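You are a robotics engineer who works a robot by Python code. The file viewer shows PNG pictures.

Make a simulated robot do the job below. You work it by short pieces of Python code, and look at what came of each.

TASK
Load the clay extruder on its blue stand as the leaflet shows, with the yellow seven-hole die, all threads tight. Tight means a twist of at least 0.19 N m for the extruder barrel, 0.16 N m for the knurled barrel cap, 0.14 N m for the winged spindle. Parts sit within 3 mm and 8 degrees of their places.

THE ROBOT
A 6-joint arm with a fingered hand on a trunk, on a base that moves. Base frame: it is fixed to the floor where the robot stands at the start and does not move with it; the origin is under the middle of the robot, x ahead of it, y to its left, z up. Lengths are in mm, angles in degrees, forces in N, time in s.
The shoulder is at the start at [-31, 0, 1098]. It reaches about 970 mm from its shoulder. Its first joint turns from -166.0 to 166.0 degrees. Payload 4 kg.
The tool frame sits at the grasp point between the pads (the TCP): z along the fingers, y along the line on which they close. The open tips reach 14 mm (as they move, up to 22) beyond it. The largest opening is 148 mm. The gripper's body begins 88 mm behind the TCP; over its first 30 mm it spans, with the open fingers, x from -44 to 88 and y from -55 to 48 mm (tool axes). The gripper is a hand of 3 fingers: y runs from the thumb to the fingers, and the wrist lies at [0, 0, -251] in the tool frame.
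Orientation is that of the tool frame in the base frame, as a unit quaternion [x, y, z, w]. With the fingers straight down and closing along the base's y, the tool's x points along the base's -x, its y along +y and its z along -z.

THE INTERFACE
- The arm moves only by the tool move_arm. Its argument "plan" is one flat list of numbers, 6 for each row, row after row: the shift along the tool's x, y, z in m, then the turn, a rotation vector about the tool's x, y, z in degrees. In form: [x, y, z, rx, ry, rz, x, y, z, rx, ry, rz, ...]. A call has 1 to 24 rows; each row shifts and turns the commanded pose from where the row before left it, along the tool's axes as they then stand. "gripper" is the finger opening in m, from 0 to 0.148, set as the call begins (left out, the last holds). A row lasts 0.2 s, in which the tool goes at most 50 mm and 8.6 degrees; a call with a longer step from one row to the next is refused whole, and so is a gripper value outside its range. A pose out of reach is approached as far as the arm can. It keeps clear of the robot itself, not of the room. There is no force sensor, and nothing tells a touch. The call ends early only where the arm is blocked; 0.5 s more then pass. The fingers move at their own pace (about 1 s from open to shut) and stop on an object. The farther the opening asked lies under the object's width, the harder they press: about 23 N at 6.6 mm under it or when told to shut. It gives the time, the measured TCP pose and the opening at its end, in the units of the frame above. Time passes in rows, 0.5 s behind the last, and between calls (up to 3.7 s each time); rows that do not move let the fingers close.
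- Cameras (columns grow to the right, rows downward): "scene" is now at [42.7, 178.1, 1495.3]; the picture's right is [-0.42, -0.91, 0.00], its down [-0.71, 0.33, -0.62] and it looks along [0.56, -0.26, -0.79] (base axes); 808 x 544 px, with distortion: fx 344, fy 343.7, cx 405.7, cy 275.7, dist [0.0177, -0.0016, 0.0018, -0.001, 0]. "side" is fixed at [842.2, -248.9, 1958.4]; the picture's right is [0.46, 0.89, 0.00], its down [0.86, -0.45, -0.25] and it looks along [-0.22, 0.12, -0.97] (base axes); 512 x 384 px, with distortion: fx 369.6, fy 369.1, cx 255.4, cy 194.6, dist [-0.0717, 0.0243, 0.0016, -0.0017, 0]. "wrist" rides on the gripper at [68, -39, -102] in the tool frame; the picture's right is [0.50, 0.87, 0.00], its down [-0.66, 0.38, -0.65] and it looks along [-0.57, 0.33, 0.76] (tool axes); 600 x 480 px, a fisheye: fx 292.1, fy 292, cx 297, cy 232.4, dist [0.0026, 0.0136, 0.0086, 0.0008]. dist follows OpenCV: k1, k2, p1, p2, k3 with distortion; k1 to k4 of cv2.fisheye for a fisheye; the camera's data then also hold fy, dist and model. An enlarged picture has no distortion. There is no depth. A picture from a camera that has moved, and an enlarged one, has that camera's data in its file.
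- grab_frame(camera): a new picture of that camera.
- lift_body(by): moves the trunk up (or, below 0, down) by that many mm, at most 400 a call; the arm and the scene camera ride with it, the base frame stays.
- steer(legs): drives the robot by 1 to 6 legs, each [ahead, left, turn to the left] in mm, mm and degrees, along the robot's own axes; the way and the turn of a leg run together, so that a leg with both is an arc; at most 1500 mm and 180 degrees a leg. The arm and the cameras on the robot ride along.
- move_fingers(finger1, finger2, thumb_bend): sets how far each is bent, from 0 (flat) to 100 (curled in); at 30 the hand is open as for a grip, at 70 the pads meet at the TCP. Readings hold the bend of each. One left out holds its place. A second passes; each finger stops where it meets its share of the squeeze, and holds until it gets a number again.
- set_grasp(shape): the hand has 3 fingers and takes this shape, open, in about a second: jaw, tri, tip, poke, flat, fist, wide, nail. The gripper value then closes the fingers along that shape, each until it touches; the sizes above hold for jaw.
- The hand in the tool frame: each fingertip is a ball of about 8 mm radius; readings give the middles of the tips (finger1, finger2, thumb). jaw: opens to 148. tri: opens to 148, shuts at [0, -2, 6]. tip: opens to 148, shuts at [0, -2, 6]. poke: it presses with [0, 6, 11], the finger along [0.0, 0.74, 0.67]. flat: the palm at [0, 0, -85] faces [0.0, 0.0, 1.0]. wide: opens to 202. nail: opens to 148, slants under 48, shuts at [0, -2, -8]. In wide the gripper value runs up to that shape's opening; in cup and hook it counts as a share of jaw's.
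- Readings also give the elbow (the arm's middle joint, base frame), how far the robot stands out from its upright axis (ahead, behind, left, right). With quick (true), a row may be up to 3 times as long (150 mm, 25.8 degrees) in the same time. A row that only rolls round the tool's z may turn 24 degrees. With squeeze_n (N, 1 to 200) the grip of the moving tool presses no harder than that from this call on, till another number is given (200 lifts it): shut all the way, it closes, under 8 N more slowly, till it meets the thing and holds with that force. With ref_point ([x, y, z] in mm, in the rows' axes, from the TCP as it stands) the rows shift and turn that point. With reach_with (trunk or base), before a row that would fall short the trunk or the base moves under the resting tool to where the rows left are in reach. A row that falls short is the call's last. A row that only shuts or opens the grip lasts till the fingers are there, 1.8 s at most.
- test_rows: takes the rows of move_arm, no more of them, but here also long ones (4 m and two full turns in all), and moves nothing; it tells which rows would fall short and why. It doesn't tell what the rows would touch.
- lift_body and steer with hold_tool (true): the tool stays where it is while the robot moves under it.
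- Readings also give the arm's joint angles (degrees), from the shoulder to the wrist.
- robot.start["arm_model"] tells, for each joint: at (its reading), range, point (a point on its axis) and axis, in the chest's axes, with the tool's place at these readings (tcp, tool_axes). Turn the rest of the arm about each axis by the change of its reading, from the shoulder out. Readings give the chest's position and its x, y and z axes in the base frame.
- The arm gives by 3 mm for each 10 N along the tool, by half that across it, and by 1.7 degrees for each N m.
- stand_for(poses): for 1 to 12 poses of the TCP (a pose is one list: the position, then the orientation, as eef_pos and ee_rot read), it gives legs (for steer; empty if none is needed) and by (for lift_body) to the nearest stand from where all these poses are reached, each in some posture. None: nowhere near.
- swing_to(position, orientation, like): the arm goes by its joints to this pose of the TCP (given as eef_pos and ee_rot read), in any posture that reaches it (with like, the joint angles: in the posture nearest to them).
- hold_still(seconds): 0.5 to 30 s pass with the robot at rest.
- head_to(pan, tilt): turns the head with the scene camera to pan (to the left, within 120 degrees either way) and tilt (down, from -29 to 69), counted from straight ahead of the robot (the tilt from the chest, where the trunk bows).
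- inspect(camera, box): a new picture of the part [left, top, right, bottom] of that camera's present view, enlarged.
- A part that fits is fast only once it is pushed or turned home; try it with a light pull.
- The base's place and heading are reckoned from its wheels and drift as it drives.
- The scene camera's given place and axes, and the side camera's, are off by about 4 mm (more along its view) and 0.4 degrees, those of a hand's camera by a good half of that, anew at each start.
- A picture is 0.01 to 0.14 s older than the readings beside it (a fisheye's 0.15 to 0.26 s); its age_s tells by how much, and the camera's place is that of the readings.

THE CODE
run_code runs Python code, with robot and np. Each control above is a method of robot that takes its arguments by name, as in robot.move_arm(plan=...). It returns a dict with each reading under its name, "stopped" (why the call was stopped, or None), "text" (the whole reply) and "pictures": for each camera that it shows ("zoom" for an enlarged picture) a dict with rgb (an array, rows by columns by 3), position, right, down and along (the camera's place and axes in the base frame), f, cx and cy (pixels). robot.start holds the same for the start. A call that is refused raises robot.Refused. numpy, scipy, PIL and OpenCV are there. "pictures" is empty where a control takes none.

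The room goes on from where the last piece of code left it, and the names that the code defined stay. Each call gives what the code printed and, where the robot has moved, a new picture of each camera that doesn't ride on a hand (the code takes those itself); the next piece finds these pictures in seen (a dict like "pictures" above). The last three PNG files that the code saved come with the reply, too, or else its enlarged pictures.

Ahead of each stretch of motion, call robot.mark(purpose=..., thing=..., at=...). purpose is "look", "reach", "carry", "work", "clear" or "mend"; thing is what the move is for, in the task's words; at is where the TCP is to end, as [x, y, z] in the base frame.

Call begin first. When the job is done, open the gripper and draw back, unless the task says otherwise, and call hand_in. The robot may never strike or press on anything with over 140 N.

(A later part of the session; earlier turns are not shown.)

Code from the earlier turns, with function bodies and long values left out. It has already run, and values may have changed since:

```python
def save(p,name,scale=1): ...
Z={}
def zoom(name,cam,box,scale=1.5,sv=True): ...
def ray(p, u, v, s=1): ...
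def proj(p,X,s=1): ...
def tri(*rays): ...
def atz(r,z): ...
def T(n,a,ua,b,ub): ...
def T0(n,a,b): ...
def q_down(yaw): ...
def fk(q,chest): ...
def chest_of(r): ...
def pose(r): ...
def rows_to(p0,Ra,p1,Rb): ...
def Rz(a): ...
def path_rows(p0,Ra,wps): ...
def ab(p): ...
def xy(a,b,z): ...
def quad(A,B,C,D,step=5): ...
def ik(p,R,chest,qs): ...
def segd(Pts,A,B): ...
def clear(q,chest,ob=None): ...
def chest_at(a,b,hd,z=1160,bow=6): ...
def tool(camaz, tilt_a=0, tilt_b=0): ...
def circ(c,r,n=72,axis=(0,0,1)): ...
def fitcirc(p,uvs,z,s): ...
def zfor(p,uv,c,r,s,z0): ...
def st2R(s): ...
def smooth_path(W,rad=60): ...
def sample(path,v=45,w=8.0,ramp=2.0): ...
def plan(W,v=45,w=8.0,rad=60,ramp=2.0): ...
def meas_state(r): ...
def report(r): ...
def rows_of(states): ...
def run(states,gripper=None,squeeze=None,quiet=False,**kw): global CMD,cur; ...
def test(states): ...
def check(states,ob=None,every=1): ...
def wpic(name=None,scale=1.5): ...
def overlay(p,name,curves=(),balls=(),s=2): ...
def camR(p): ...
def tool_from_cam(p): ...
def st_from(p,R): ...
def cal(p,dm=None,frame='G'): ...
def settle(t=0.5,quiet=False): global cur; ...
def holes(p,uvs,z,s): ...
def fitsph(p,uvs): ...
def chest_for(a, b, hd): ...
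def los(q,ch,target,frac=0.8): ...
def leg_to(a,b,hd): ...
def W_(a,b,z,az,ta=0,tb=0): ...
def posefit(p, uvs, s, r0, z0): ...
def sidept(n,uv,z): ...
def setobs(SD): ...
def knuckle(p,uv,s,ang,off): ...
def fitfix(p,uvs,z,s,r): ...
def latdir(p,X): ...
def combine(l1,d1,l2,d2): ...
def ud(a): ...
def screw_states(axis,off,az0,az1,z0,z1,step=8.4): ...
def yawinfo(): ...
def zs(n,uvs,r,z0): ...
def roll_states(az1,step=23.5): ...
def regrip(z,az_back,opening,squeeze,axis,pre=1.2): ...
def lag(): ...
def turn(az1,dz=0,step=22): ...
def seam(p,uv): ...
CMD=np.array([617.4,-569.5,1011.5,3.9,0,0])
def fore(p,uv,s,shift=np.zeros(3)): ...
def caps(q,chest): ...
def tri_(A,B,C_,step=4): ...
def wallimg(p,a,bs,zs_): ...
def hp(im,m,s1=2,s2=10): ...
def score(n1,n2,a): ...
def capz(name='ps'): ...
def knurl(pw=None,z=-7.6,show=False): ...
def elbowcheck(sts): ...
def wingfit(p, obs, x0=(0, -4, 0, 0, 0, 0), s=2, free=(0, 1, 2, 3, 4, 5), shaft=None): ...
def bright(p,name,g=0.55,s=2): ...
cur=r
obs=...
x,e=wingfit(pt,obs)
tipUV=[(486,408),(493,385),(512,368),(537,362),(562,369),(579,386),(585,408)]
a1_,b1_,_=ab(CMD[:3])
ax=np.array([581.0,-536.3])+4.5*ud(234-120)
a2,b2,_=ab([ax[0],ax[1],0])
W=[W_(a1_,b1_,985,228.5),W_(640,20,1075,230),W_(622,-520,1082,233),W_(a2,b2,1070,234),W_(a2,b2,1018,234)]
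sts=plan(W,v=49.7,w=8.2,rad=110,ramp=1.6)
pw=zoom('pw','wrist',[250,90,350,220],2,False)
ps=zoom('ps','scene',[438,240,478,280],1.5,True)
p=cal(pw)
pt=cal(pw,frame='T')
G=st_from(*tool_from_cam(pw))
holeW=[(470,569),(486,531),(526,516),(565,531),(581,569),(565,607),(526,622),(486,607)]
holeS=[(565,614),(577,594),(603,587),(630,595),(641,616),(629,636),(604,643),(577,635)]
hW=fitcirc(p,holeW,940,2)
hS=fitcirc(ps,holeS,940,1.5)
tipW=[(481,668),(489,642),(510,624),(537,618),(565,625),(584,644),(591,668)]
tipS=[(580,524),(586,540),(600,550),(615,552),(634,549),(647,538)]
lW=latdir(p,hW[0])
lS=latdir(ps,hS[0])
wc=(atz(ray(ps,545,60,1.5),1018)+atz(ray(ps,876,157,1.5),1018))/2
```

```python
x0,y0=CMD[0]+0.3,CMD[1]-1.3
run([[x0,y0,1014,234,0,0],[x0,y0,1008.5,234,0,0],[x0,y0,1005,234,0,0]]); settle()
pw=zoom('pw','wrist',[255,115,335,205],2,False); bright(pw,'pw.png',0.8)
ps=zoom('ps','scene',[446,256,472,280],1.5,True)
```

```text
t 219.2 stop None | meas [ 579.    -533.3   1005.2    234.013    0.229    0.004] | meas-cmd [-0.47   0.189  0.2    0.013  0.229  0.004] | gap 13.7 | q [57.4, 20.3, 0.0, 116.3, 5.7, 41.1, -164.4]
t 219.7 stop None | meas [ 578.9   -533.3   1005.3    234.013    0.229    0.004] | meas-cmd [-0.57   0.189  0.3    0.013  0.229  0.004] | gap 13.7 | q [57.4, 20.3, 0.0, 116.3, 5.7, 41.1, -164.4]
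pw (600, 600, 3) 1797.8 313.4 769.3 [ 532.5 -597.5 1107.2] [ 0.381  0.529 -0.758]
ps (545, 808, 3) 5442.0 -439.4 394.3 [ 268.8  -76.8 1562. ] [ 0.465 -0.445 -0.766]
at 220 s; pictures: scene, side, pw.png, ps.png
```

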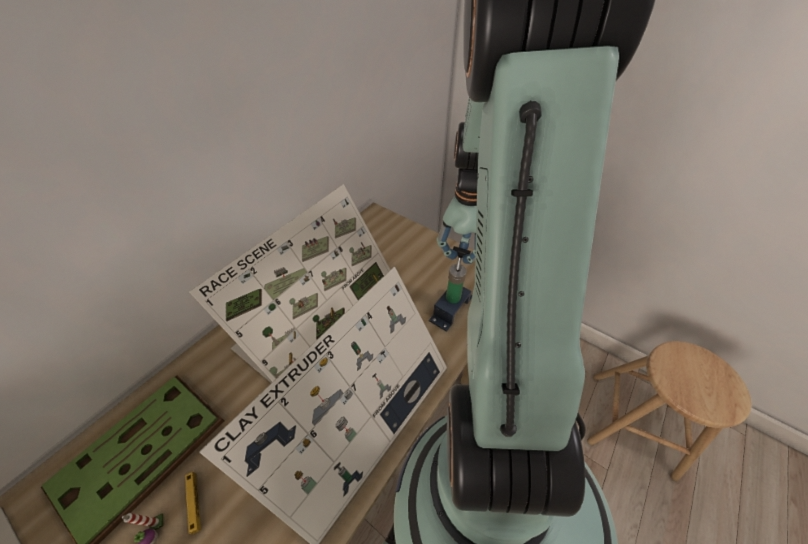

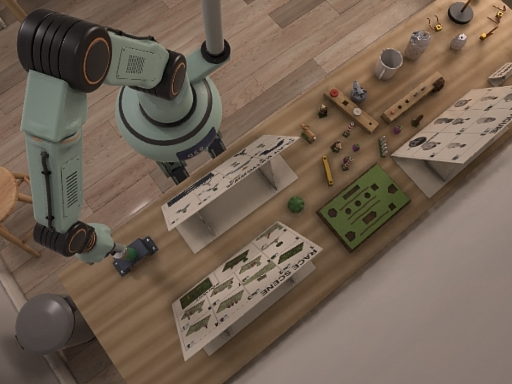

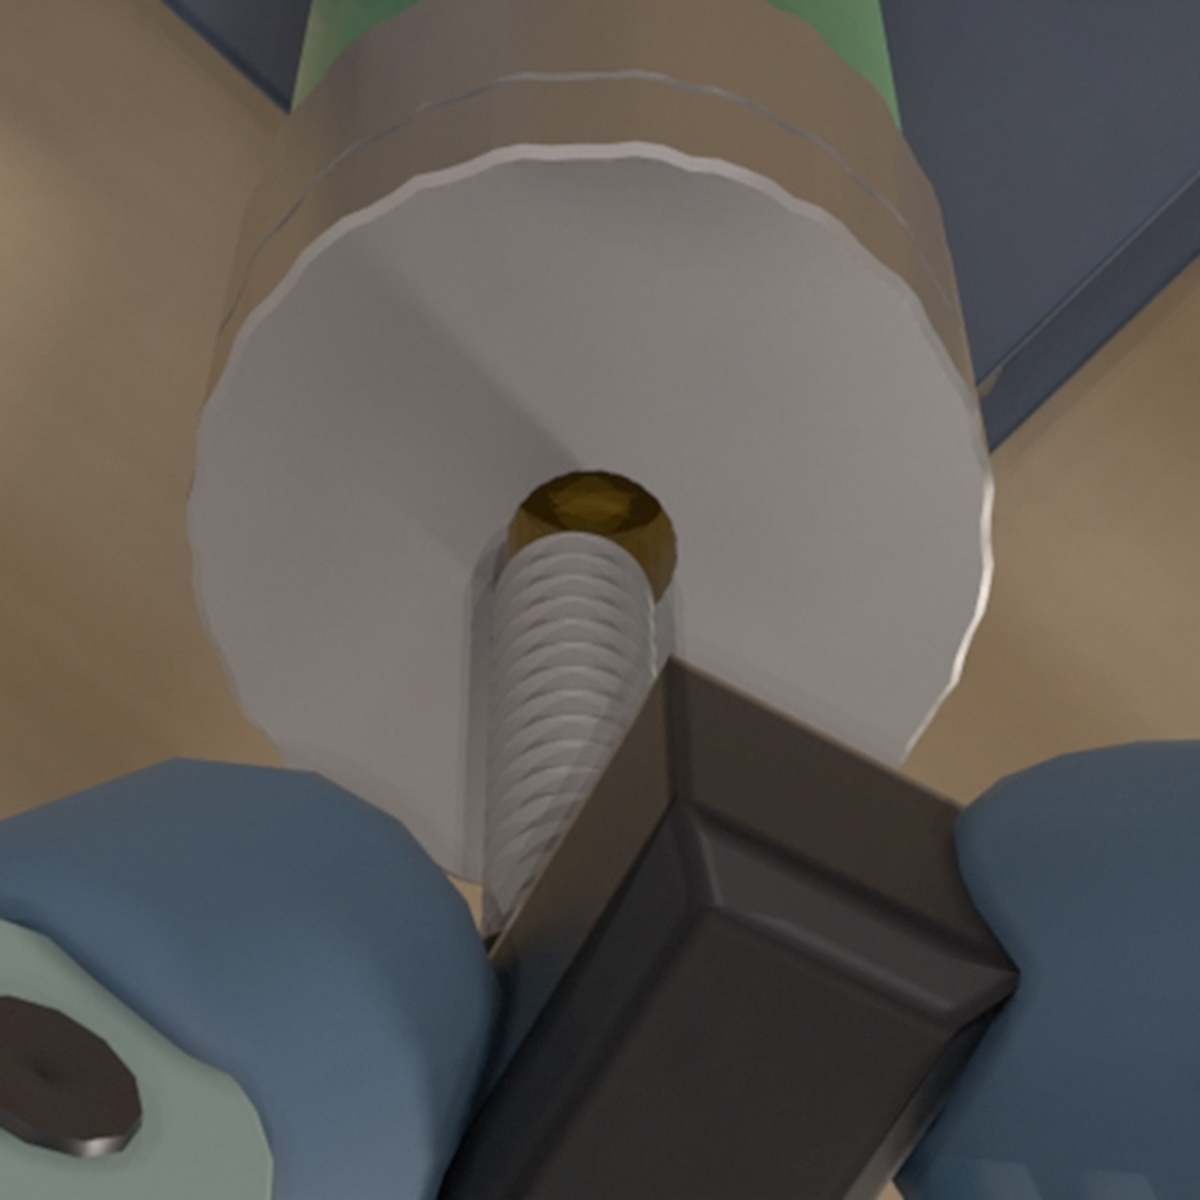

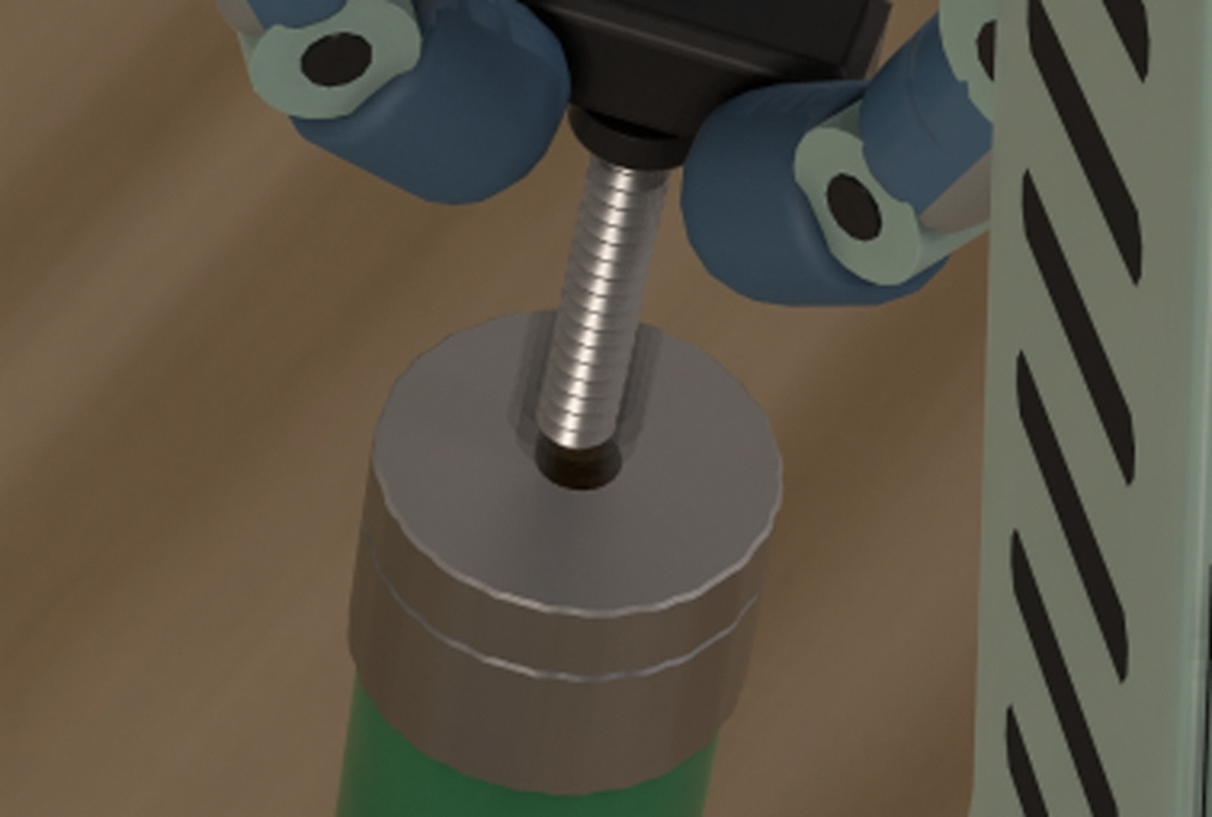

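```python
p=cal(pw); pt=cal(pw,frame='T'); G=st_from(*tool_from_cam(pw)); print(G)
holeW=[(507,550),(518,513),(550,480),(592,470),(635,481),(664,510),(677,550),(670,583),(657,601)]
holeS=[(535,457),(543,476),(560,487),(580,490),(602,486),(616,475),(622,459)]
hW=fitfix(p,holeW,940,2,4.35); hS=fitfix(ps,holeS,940,1.5,4.35); print(hW,hS)
tipW=[(494,605),(500,575),(520,549),(545,536),(574,531),(605,538),(630,555),(648,580),(654,605)]
tipS=[(537,418),(543,435),(557,446),(577,450),(598,446),(612,434)]
lW=latdir(p,hW[0]); lS=latdir(ps,hS[0])
for z in (943,944,945,946):
    tW=fitfix(p,tipW,z,2,4)[0]; tS=fitfix(ps,tipS,z,1.5,4)[0]
    print(z,hW[0][:2]-tW,hS[0][:2]-tS,combine(lW,hW[0][:2]-tW,lS,hS[0][:2]-tS))
print('tip T',fitfix(pt,tipW,60,2,4))
```

```text
[ 578.148 -534.049 1004.866  234.118    0.256    0.083]
(array([ 580.012, -536.716]), np.float64(0.13)) (array([ 573.006, -540.451]), np.float64(0.12))
943 [-1.596 -0.669] [-1.964  1.445] [-1.051  0.055]
944 [-1.315 -0.304] [-1.473  0.701] [-1.047  0.052]
945 [-1.034  0.061] [-0.983 -0.043] [-1.043  0.049]
946 [-0.753  0.425] [-0.493 -0.787] [-1.039  0.046]
tip T (array([-1.862, -3.622]), np.float64(0.08))
at 220 s; pictures: none, as the robot has not moved
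```

```python
x0,y0=CMD[0]-1.0,CMD[1]+0.05
run([[x0,y0,1003.5,234,0,0],[x0,y0,1001.2,234,0,0]]); settle()
pw=zoom('pw','wrist',[255,115,335,205],2,False); bright(pw,'pw.png',0.8)
ps=zoom('ps','scene',[446,256,472,280],1.5,True)
```

```text
t 220.6 stop None | meas [ 579.2   -534.6   1001.4    234.013    0.229    0.004] | meas-cmd [ 0.73  -1.161  0.2    0.013  0.229  0.004] | gap 13.7 | q [57.4, 20.6, 0.0, 116.6, 5.7, 40.5, -164.5]
t 221.1 stop None | meas [ 579.2   -534.8   1001.4    234.013    0.229    0.004] | meas-cmd [ 0.73  -1.361  0.2    0.013  0.229  0.004] | gap 13.7 | q [57.4, 20.6, 0.0, 116.6, 5.8, 40.5, -164.5]
pw (600, 600, 3) 1797.8 313.4 769.3 [ 532.9 -598.2 1104.1] [ 0.381  0.528 -0.759]
ps (545, 808, 3) 5442.0 -439.4 394.3 [ 268.8  -76.8 1562. ] [ 0.465 -0.445 -0.766]
at 221 s; pictures: scene, side, pw.png, ps.png
```

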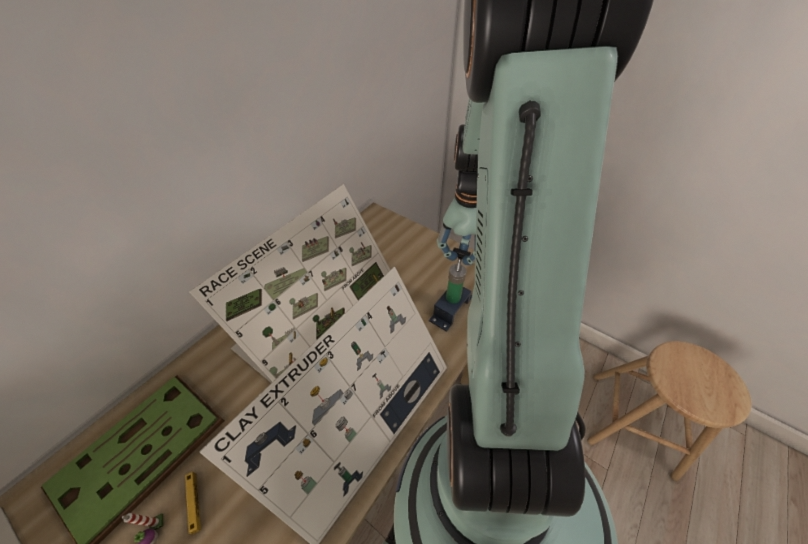

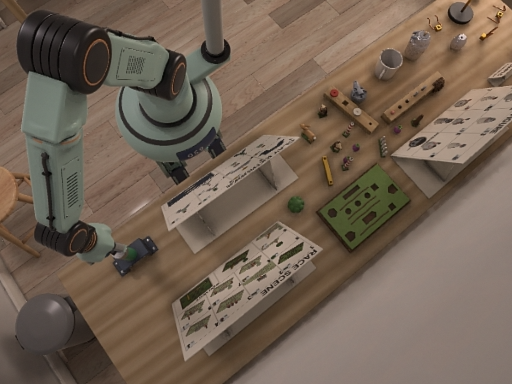

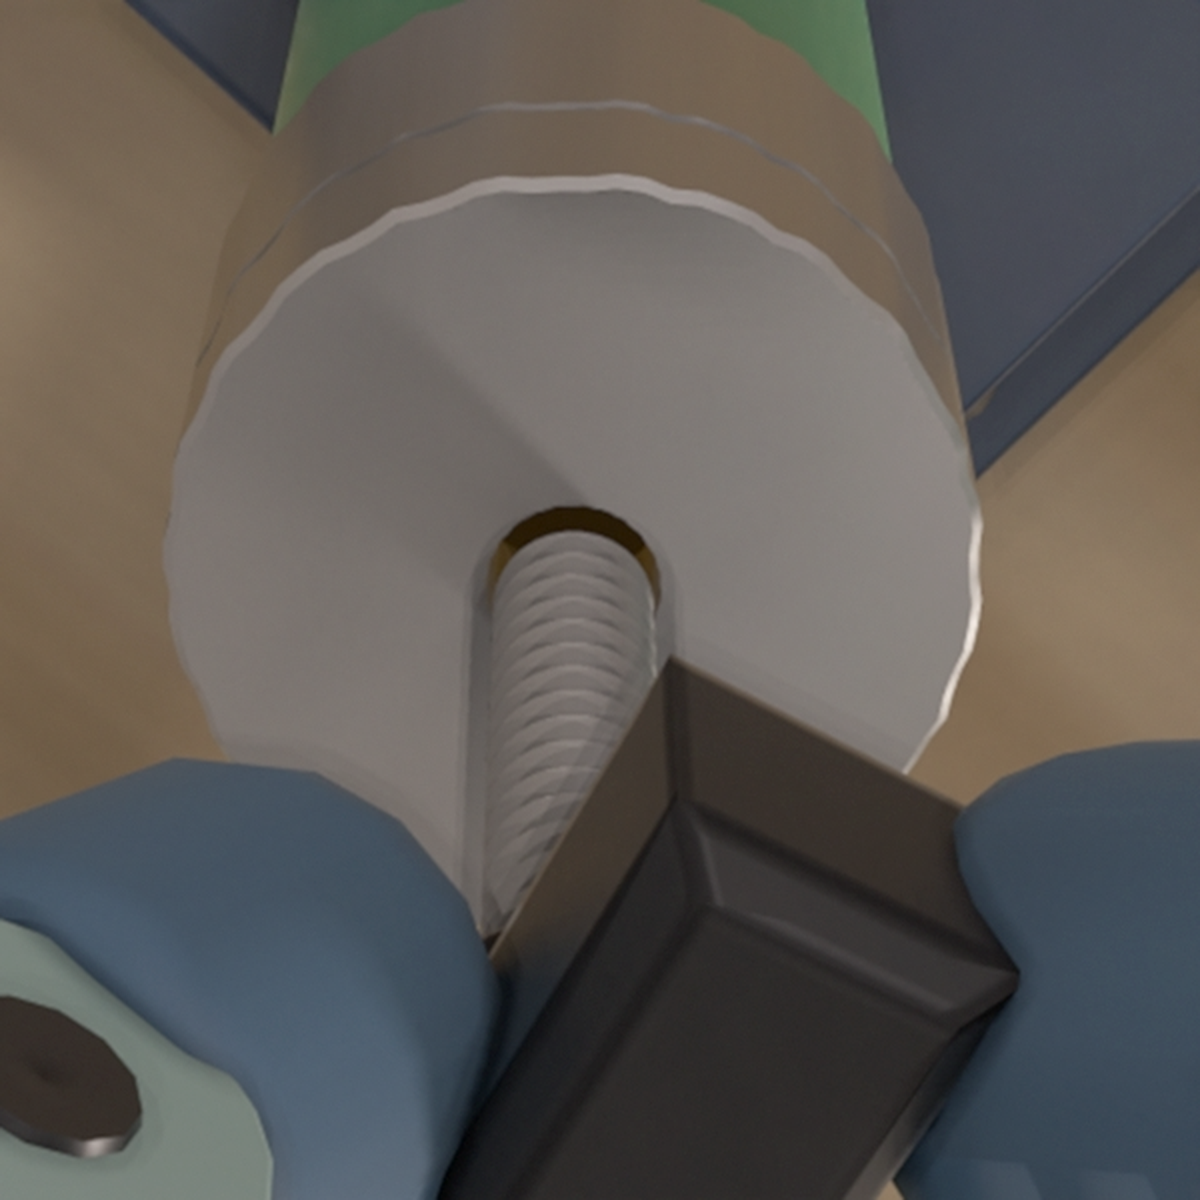

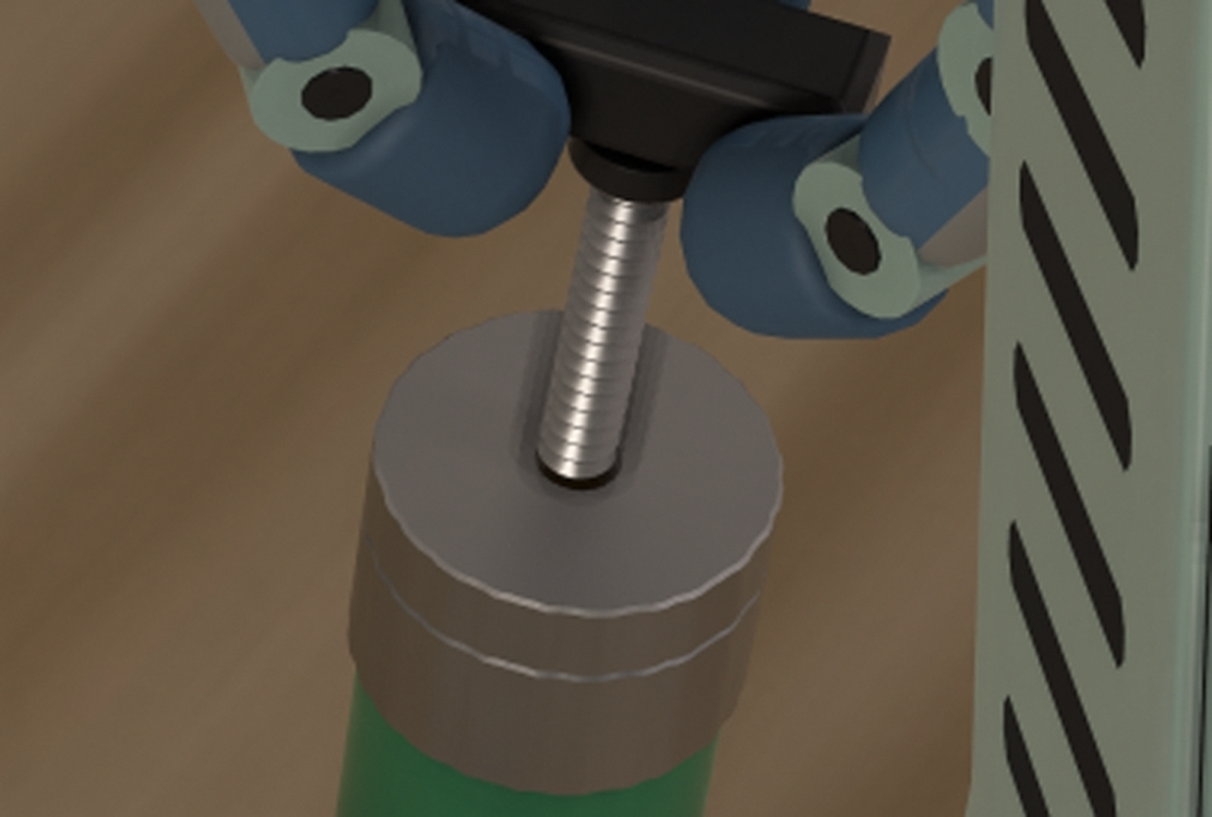

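```python
run([[x0,y0,999,234,0,0],[x0,y0,997,234,0,0],[x0,y0,995,234,0,0]]); settle(); print(cur['fingertips'])
pw=zoom('pw','wrist',[255,115,335,205],2,False); bright(pw,'pw.png',0.8)
ps=zoom('ps','scene',[446,256,472,280],1.5,True)
```

```text
t 222.0 stop None | meas [ 579.    -533.5    999.1    234.125    0.225    0.233] | meas-cmd [ 0.53  -0.061  4.1    0.125  0.225  0.233] | gap 13.0 | q [57.4, 21.0, 0.0, 116.7, 5.8, 40.0, -164.6]
t 222.5 stop None | meas [ 579.1   -533.5    999.     234.125    0.225    0.233] | meas-cmd [ 0.63  -0.061  4.     0.125  0.225  0.233] | gap 13.0 | q [57.4, 21.0, 0.0, 116.7, 5.8, 40.0, -164.6]
[[14.7, 9.1, 5.8], [-13.0, 9.4, 4.9], [-0.1, -16.2, 6.1]]
pw (600, 600, 3) 1797.8 313.4 769.3 [ 533.7 -597.9 1101.4] [ 0.382  0.526 -0.76 ]
ps (545, 808, 3) 5442.0 -439.4 394.3 [ 268.7  -76.  1561.9] [ 0.465 -0.445 -0.765]
at 223 s; pictures: scene, side, pw.png, ps.png
```

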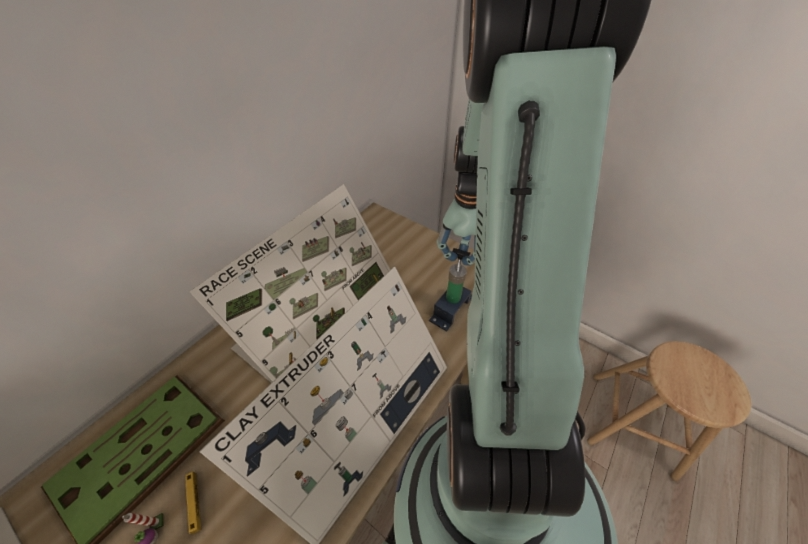

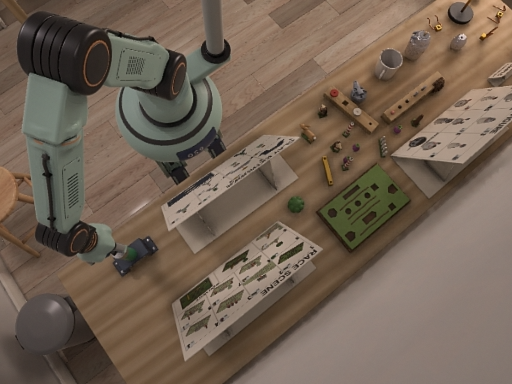

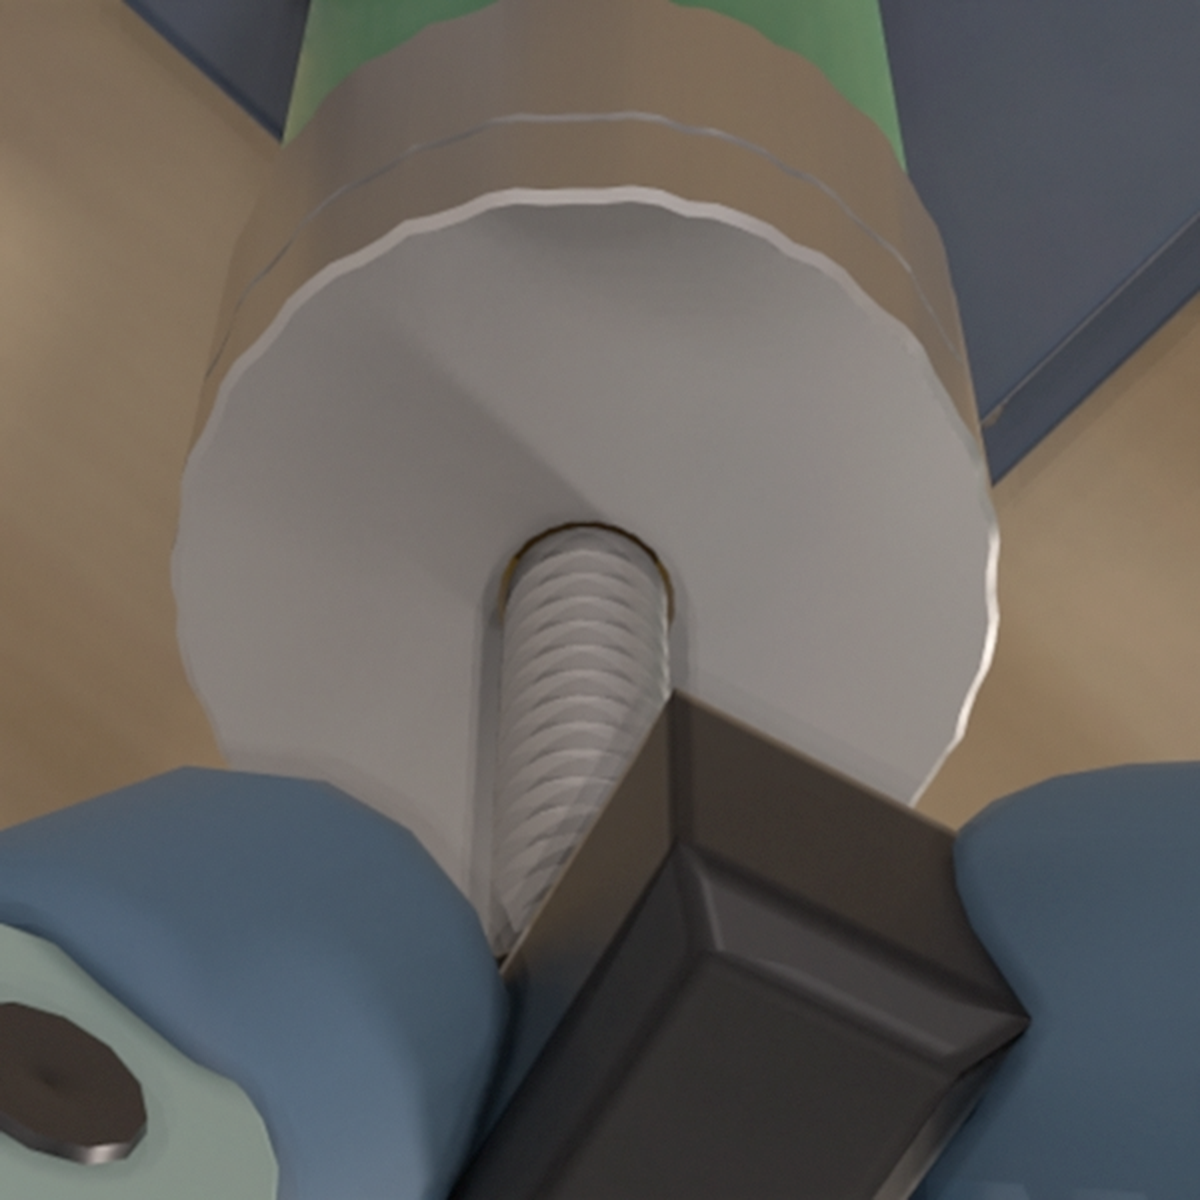

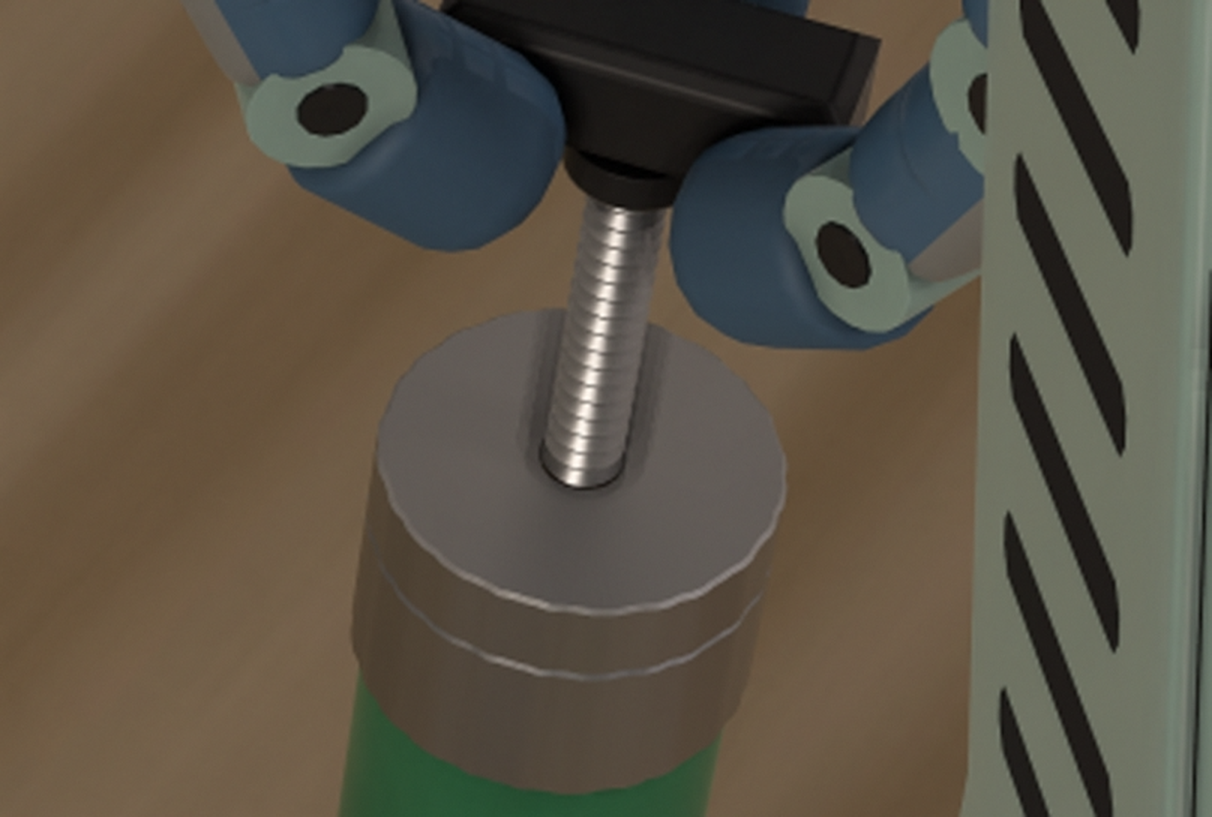

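```python
OFF=np.array([-0.8,-3.5,0.])
def axis_of(s,off=None):
    off=OFF if off is None else off
    return s[:2]+st2R(s).apply(off)[:2]
def st_on(axis,z,az,off=None):
    off=OFF if off is None else off
    s=np.array([0,0,z,az,0,0.]); s[:2]=np.array(axis)-st2R(s).apply(off)[:2]; return s
SPX=axis_of(CMD); print(SPX)
def sturn_slow(az1,z1,step=8.4,z0=None):
    z0=CMD[2] if z0 is None else z0; a0=CMD[3]; n=int(np.ceil(abs(az1-a0)/step))
    run([st_on(SPX,z0+(z1-z0)*t,a0+(az1-a0)*t) for t in np.arange(1,n+1)/n]); return lag()
robot.mark(purpose='work',thing='winged spindle',at=[580,-536,986])
sturn_slow(152,996,z0=996.6); print(cur['fingertips'])
pw=zoom('pw','wrist',[255,115,335,205],2,False); bright(pw,'pw.png',0.8)
ps=zoom('ps','scene',[446,256,472,280],1.5,True)
```

```text
[ 580.624 -536.311]
t 225.0 stop None | meas [ 583.6   -534.5    997.9    152.102   -0.161   -0.014] | meas-cmd [ 0.432 -0.722  1.9    0.102 -0.161 -0.014] | gap 13.9 | q [57.1, 21.4, 0.0, 116.3, 6.2, 40.0, -82.8]
   yaw lag cam 0.27 read 0.10
[[14.9, 9.0, 7.0], [-13.7, 11.6, 5.2], [-0.2, -15.8, 7.0]]
pw (600, 600, 3) 1797.8 313.4 769.3 [ 513.3 -498.  1100.6] [ 0.58  -0.304 -0.756]
ps (545, 808, 3) 5442.0 -439.4 394.3 [ 269.1  -76.8 1561.9] [ 0.465 -0.445 -0.766]
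at 225 s; pictures: scene, side, pw.png, ps.png
```

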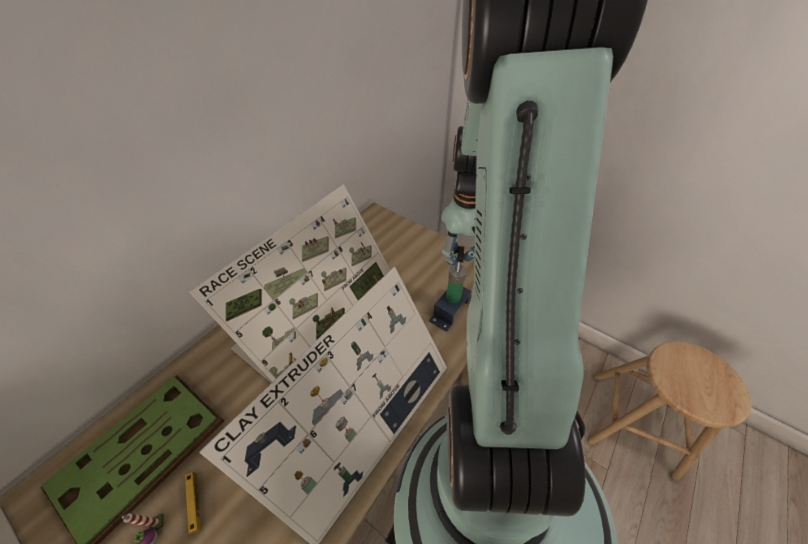

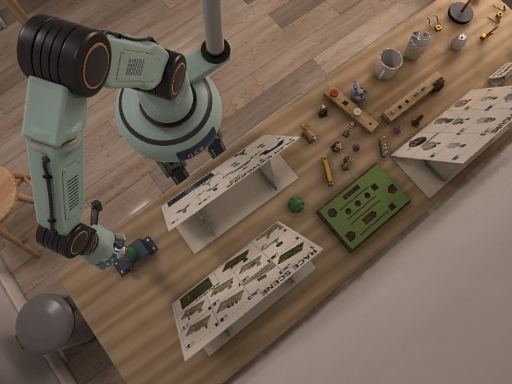

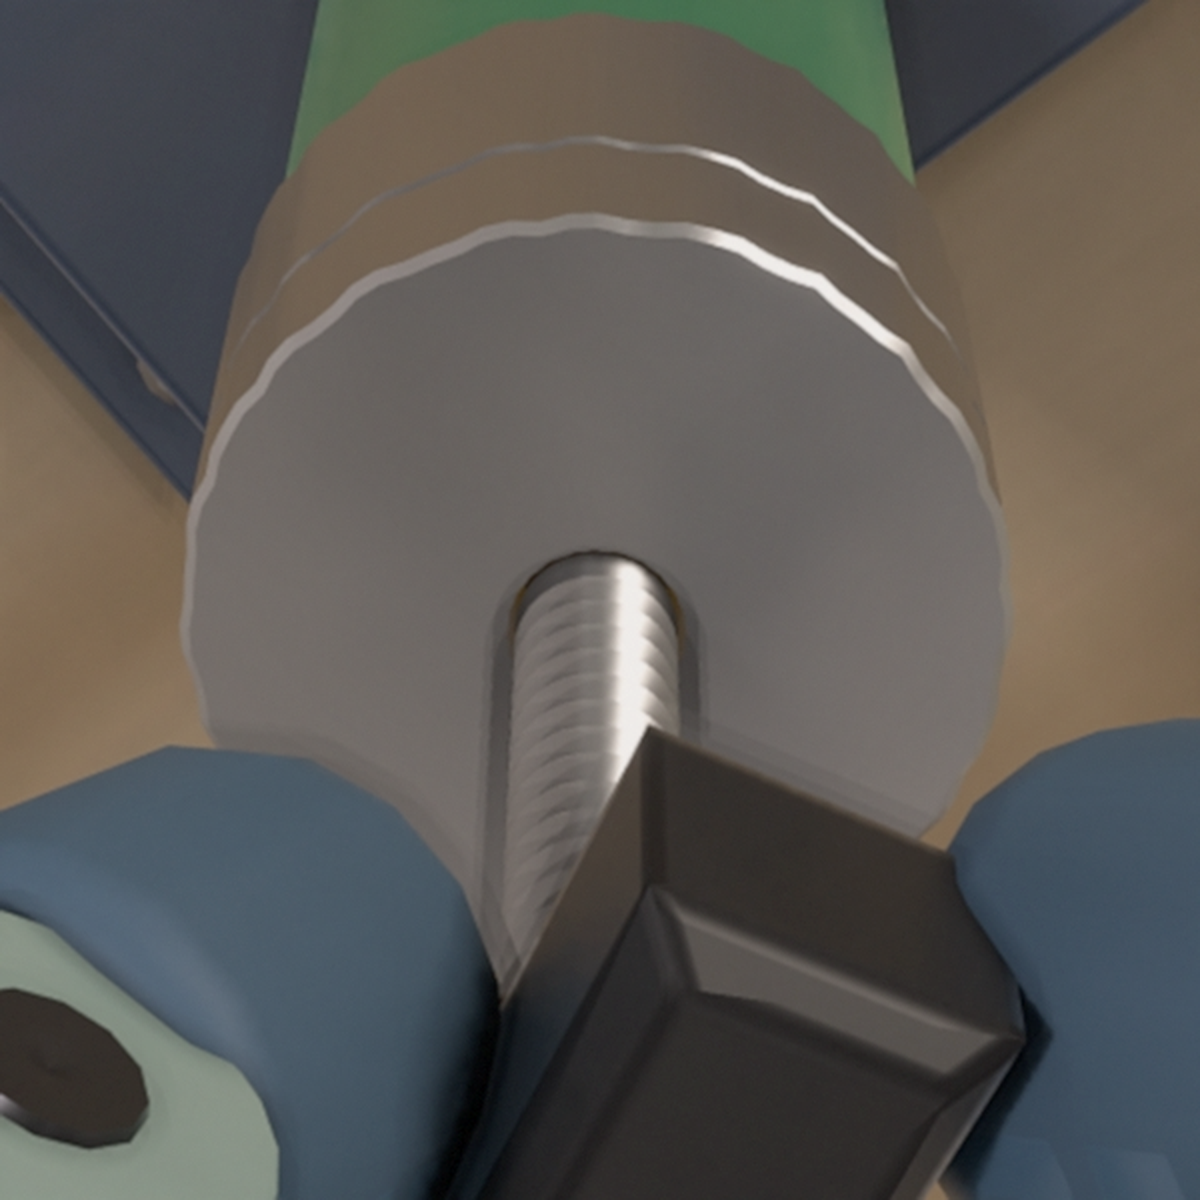

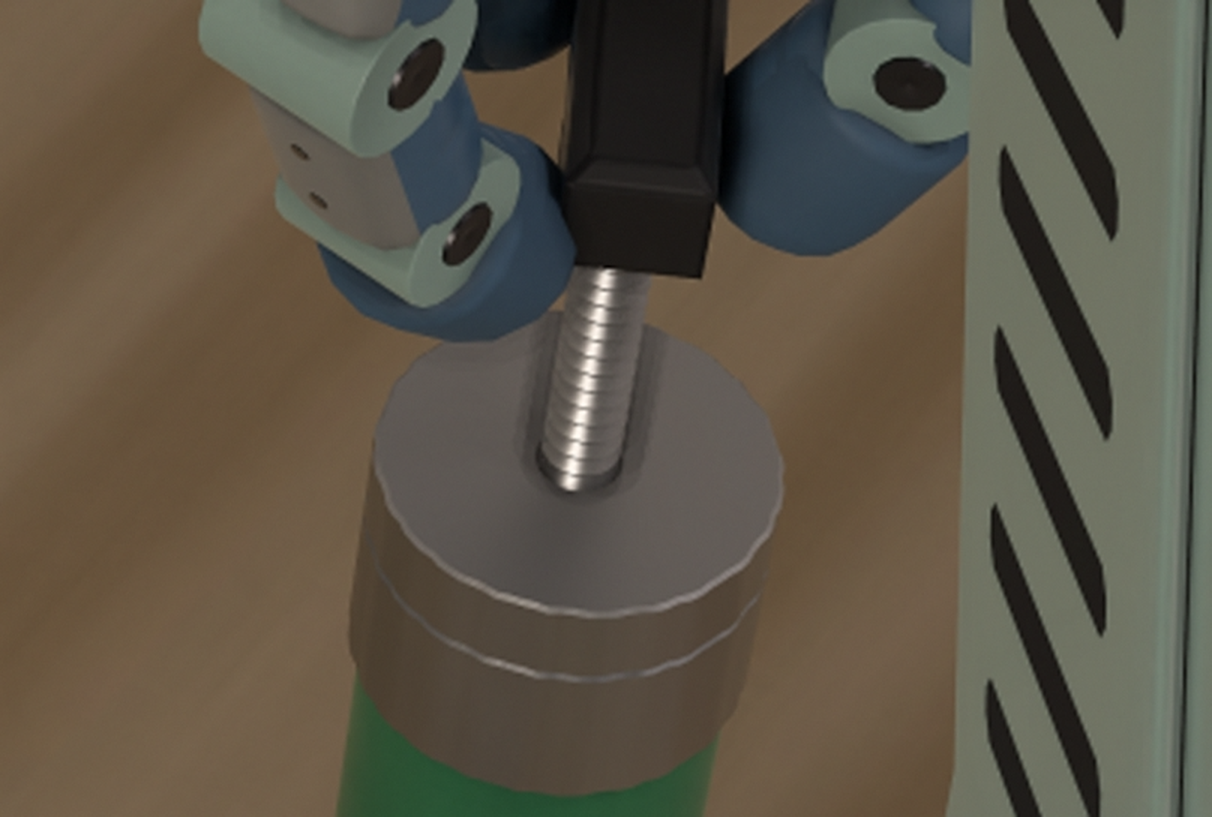

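```python
a=zoom('pw2','wrist',[250,140,350,260],2,False); bright(a,'pw2.png')
b=zoom('pw3','wrist',[280,140,310,175],2,False); bright(b,'pw3.png',0.8)
c=zoom('ps2','scene',[446,244,472,276],1.5,True)
```

```text
pw2 (600, 600, 3) 1404.8 284.4 464.9 [ 513.3 -498.  1100.6] [ 0.58  -0.304 -0.756]
pw3 (600, 600, 3) 2238.2 315.8 889.3 [ 513.3 -498.  1100.6] [ 0.58  -0.304 -0.756]
ps2 (545, 808, 3) 5442.0 -439.4 521.3 [ 269.1  -76.8 1561.9] [ 0.465 -0.445 -0.766]
at 225 s; pictures: pw2.png, pw3.png, ps2.png
```

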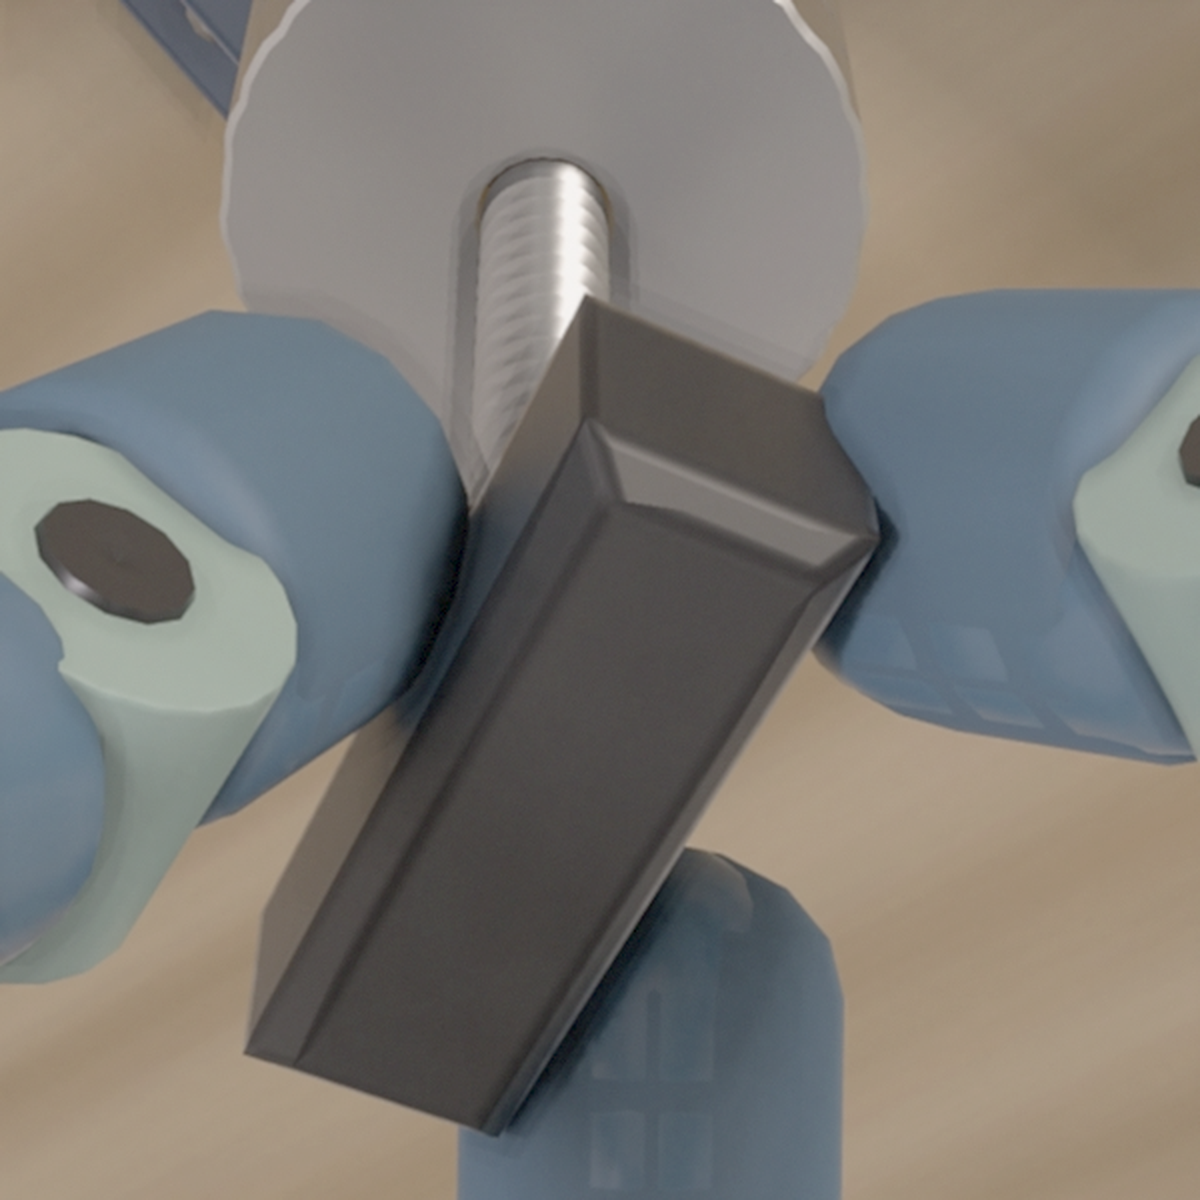

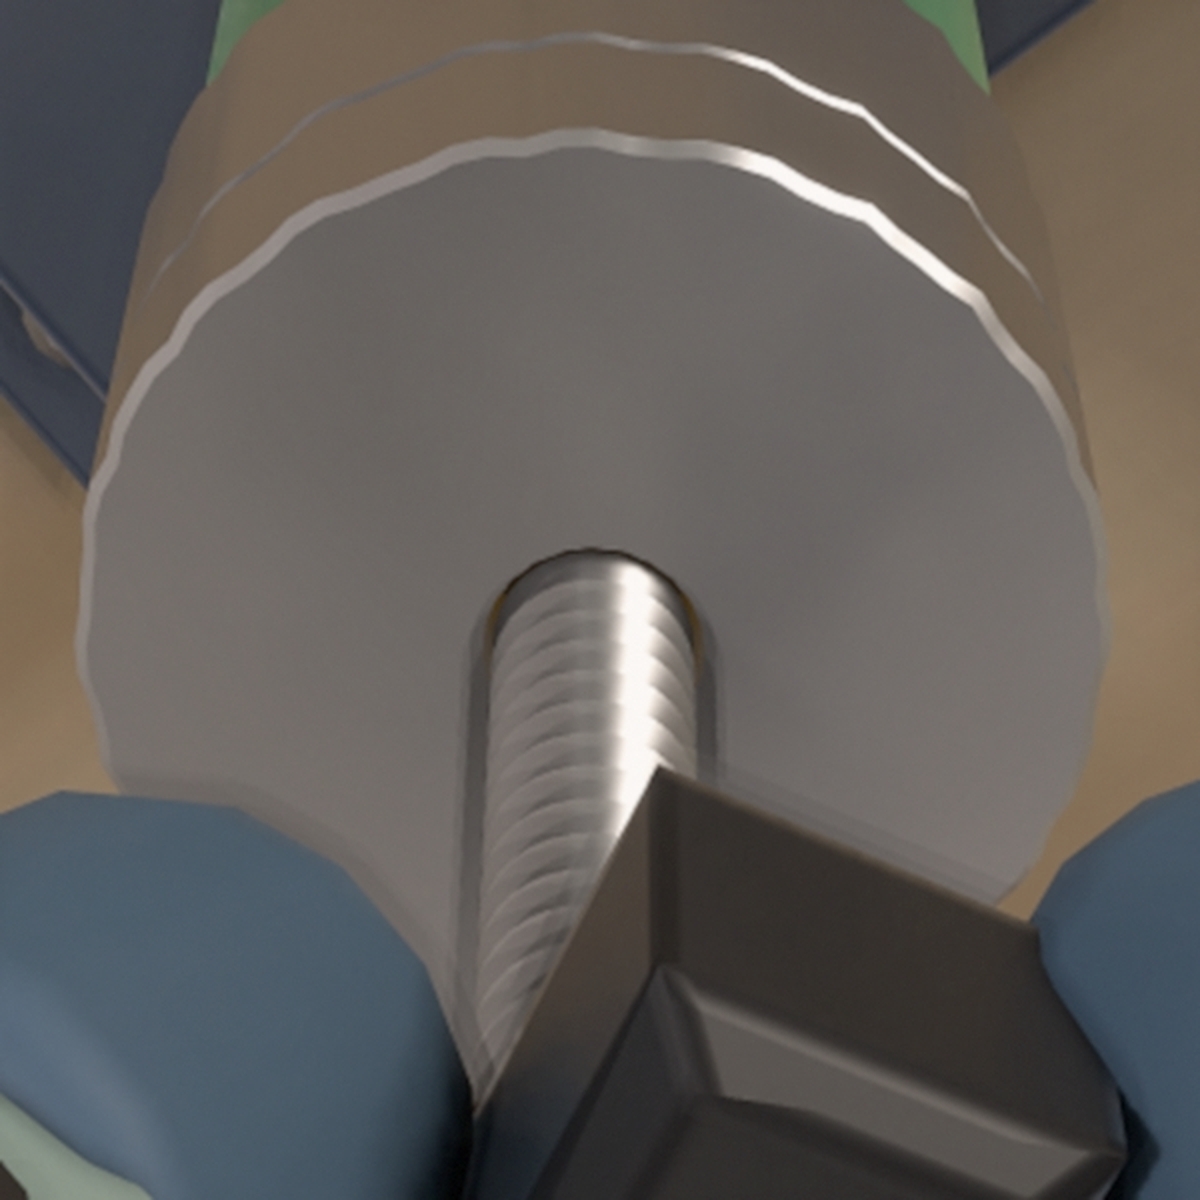

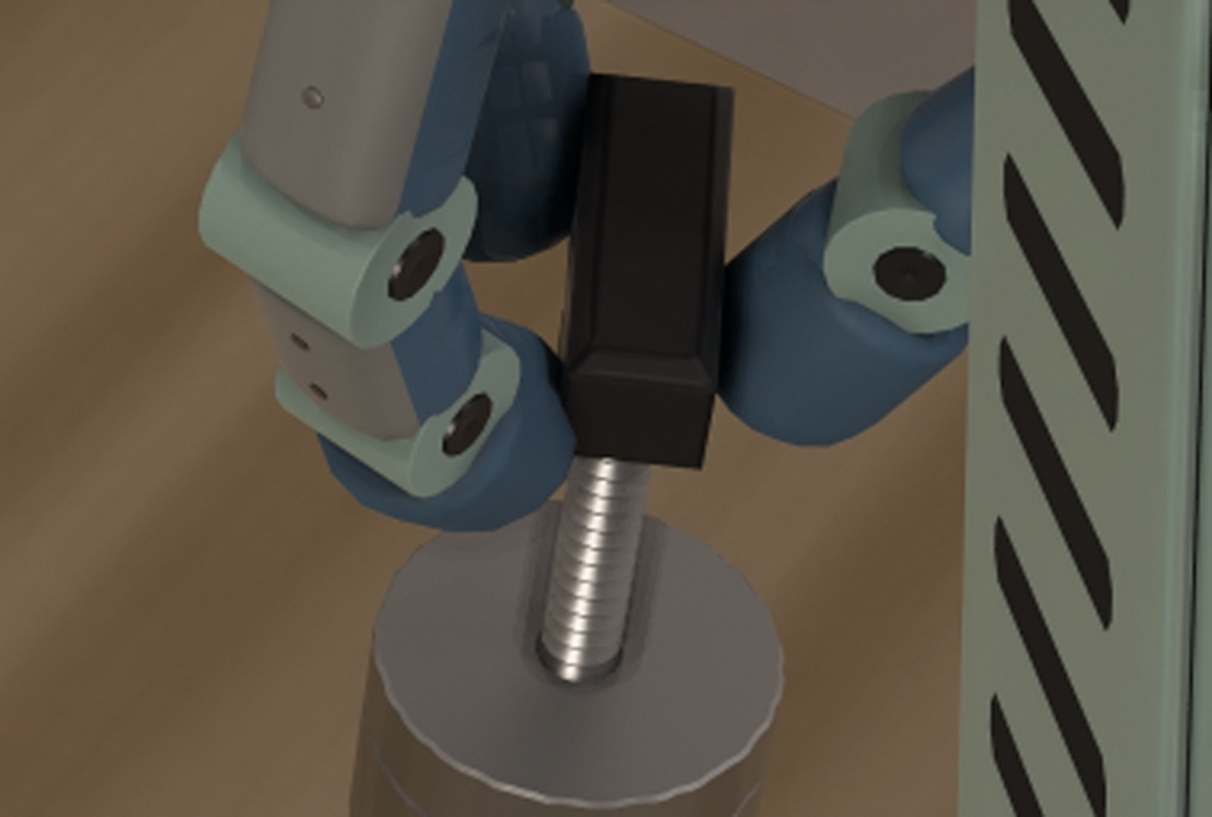

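```python
pt=cal(Z['pw2'],frame='T')
obs=[((20,-6.8,0),(588,417)),((20,6.8,0),(879,538)),((-20,6.8,0),(499,1137)),((-20,-6.8,0),(243,1053)),((20,-6.8,10.5),(585,293)),((-20,-6.8,10.5),(262,915))]
x,e=wingfit(pt,obs); print(x,e); print(wingfit(pt,obs,free=(0,1,2,5)))
p3=cal(Z['pw3'],frame='T')
h3=[(483,665),(490,620),(515,580),(550,555),(595,547),(640,556),(675,580),(697,615),(704,660)]
rim3=[(76,660),(92,485),(200,295),(320,202),(465,140),(595,128),(745,148),(872,205),(980,295),(1095,495),(1110,640)]
for z in (56,57,58,59,60): print(z,fitcirc(p3,h3,z,2),fitcirc(p3,rim3,z,2))
# scene: wing in the world
c=Z['ps2']; hS2=fitfix(c,[(536,647),(544,667),(561,679),(581,682),(603,678),(617,666),(623,650)],940,1.5,4.35); print(hS2)
for z in (997,998,999,1000,1001):
    P=np.array([atz(ray(c,*uv,1.5),z) for uv in [(566,375),(716,388),(735,87),(588,74)]]); print(z,(P.mean(0)[:2]-hS2[0]).round(2),np.linalg.norm(np.diff(np.r_[P,P[:1]],axis=0),axis=1).round(1),np.degrees(np.arctan2(*(P[0]-P[3]+P[1]-P[2])[[1,0]])))
```

```text
[-0.206 -3.225 -3.827  0.154  0.721 -5.166] 3.0
(array([-0.635, -2.978, -3.094,  0.   ,  0.   , -4.969]), np.float64(4.1))
56 (array([-0.701, -2.915,  4.308]), np.float64(0.07845836158972386)) (array([-0.461, -3.114, 20.114]), np.float64(0.10343450618688266))
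57 (array([-1.142, -2.671,  4.335]), np.float64(0.07894674276478408)) (array([-0.901, -2.871, 20.239]), np.float64(0.10407834902982671))
58 (array([-1.584, -2.427,  4.362]), np.float64(0.07943512532317154)) (array([-1.341, -2.628, 20.365]), np.float64(0.10472220339072535))
59 (array([-2.025, -2.182,  4.389]), np.float64(0.0799235052325491)) (array([-1.781, -2.385, 20.49 ]), np.float64(0.10536605295190782))
60 (array([-2.467, -1.938,  4.415]), np.float64(0.08041188638547858)) (array([-2.221, -2.142, 20.615]), np.float64(0.10600990100712337))
(array([ 572.876, -540.278]), np.float64(0.12))
997 [ 2.36 -3.26] [14.1 40.4 14.2 40.4] 127.60632919876967
998 [ 1.82 -2.44] [14.  40.3 14.2 40.4] 127.6063291987697
999 [ 1.27 -1.61] [14.  40.2 14.2 40.3] 127.60632919876967
1000 [ 0.73 -0.78] [14.  40.1 14.2 40.2] 127.60632919876971
1001 [0.19 0.04] [14.  40.1 14.1 40.2] 127.60632919876961
at 225 s; pictures: none, as the robot has not moved
```

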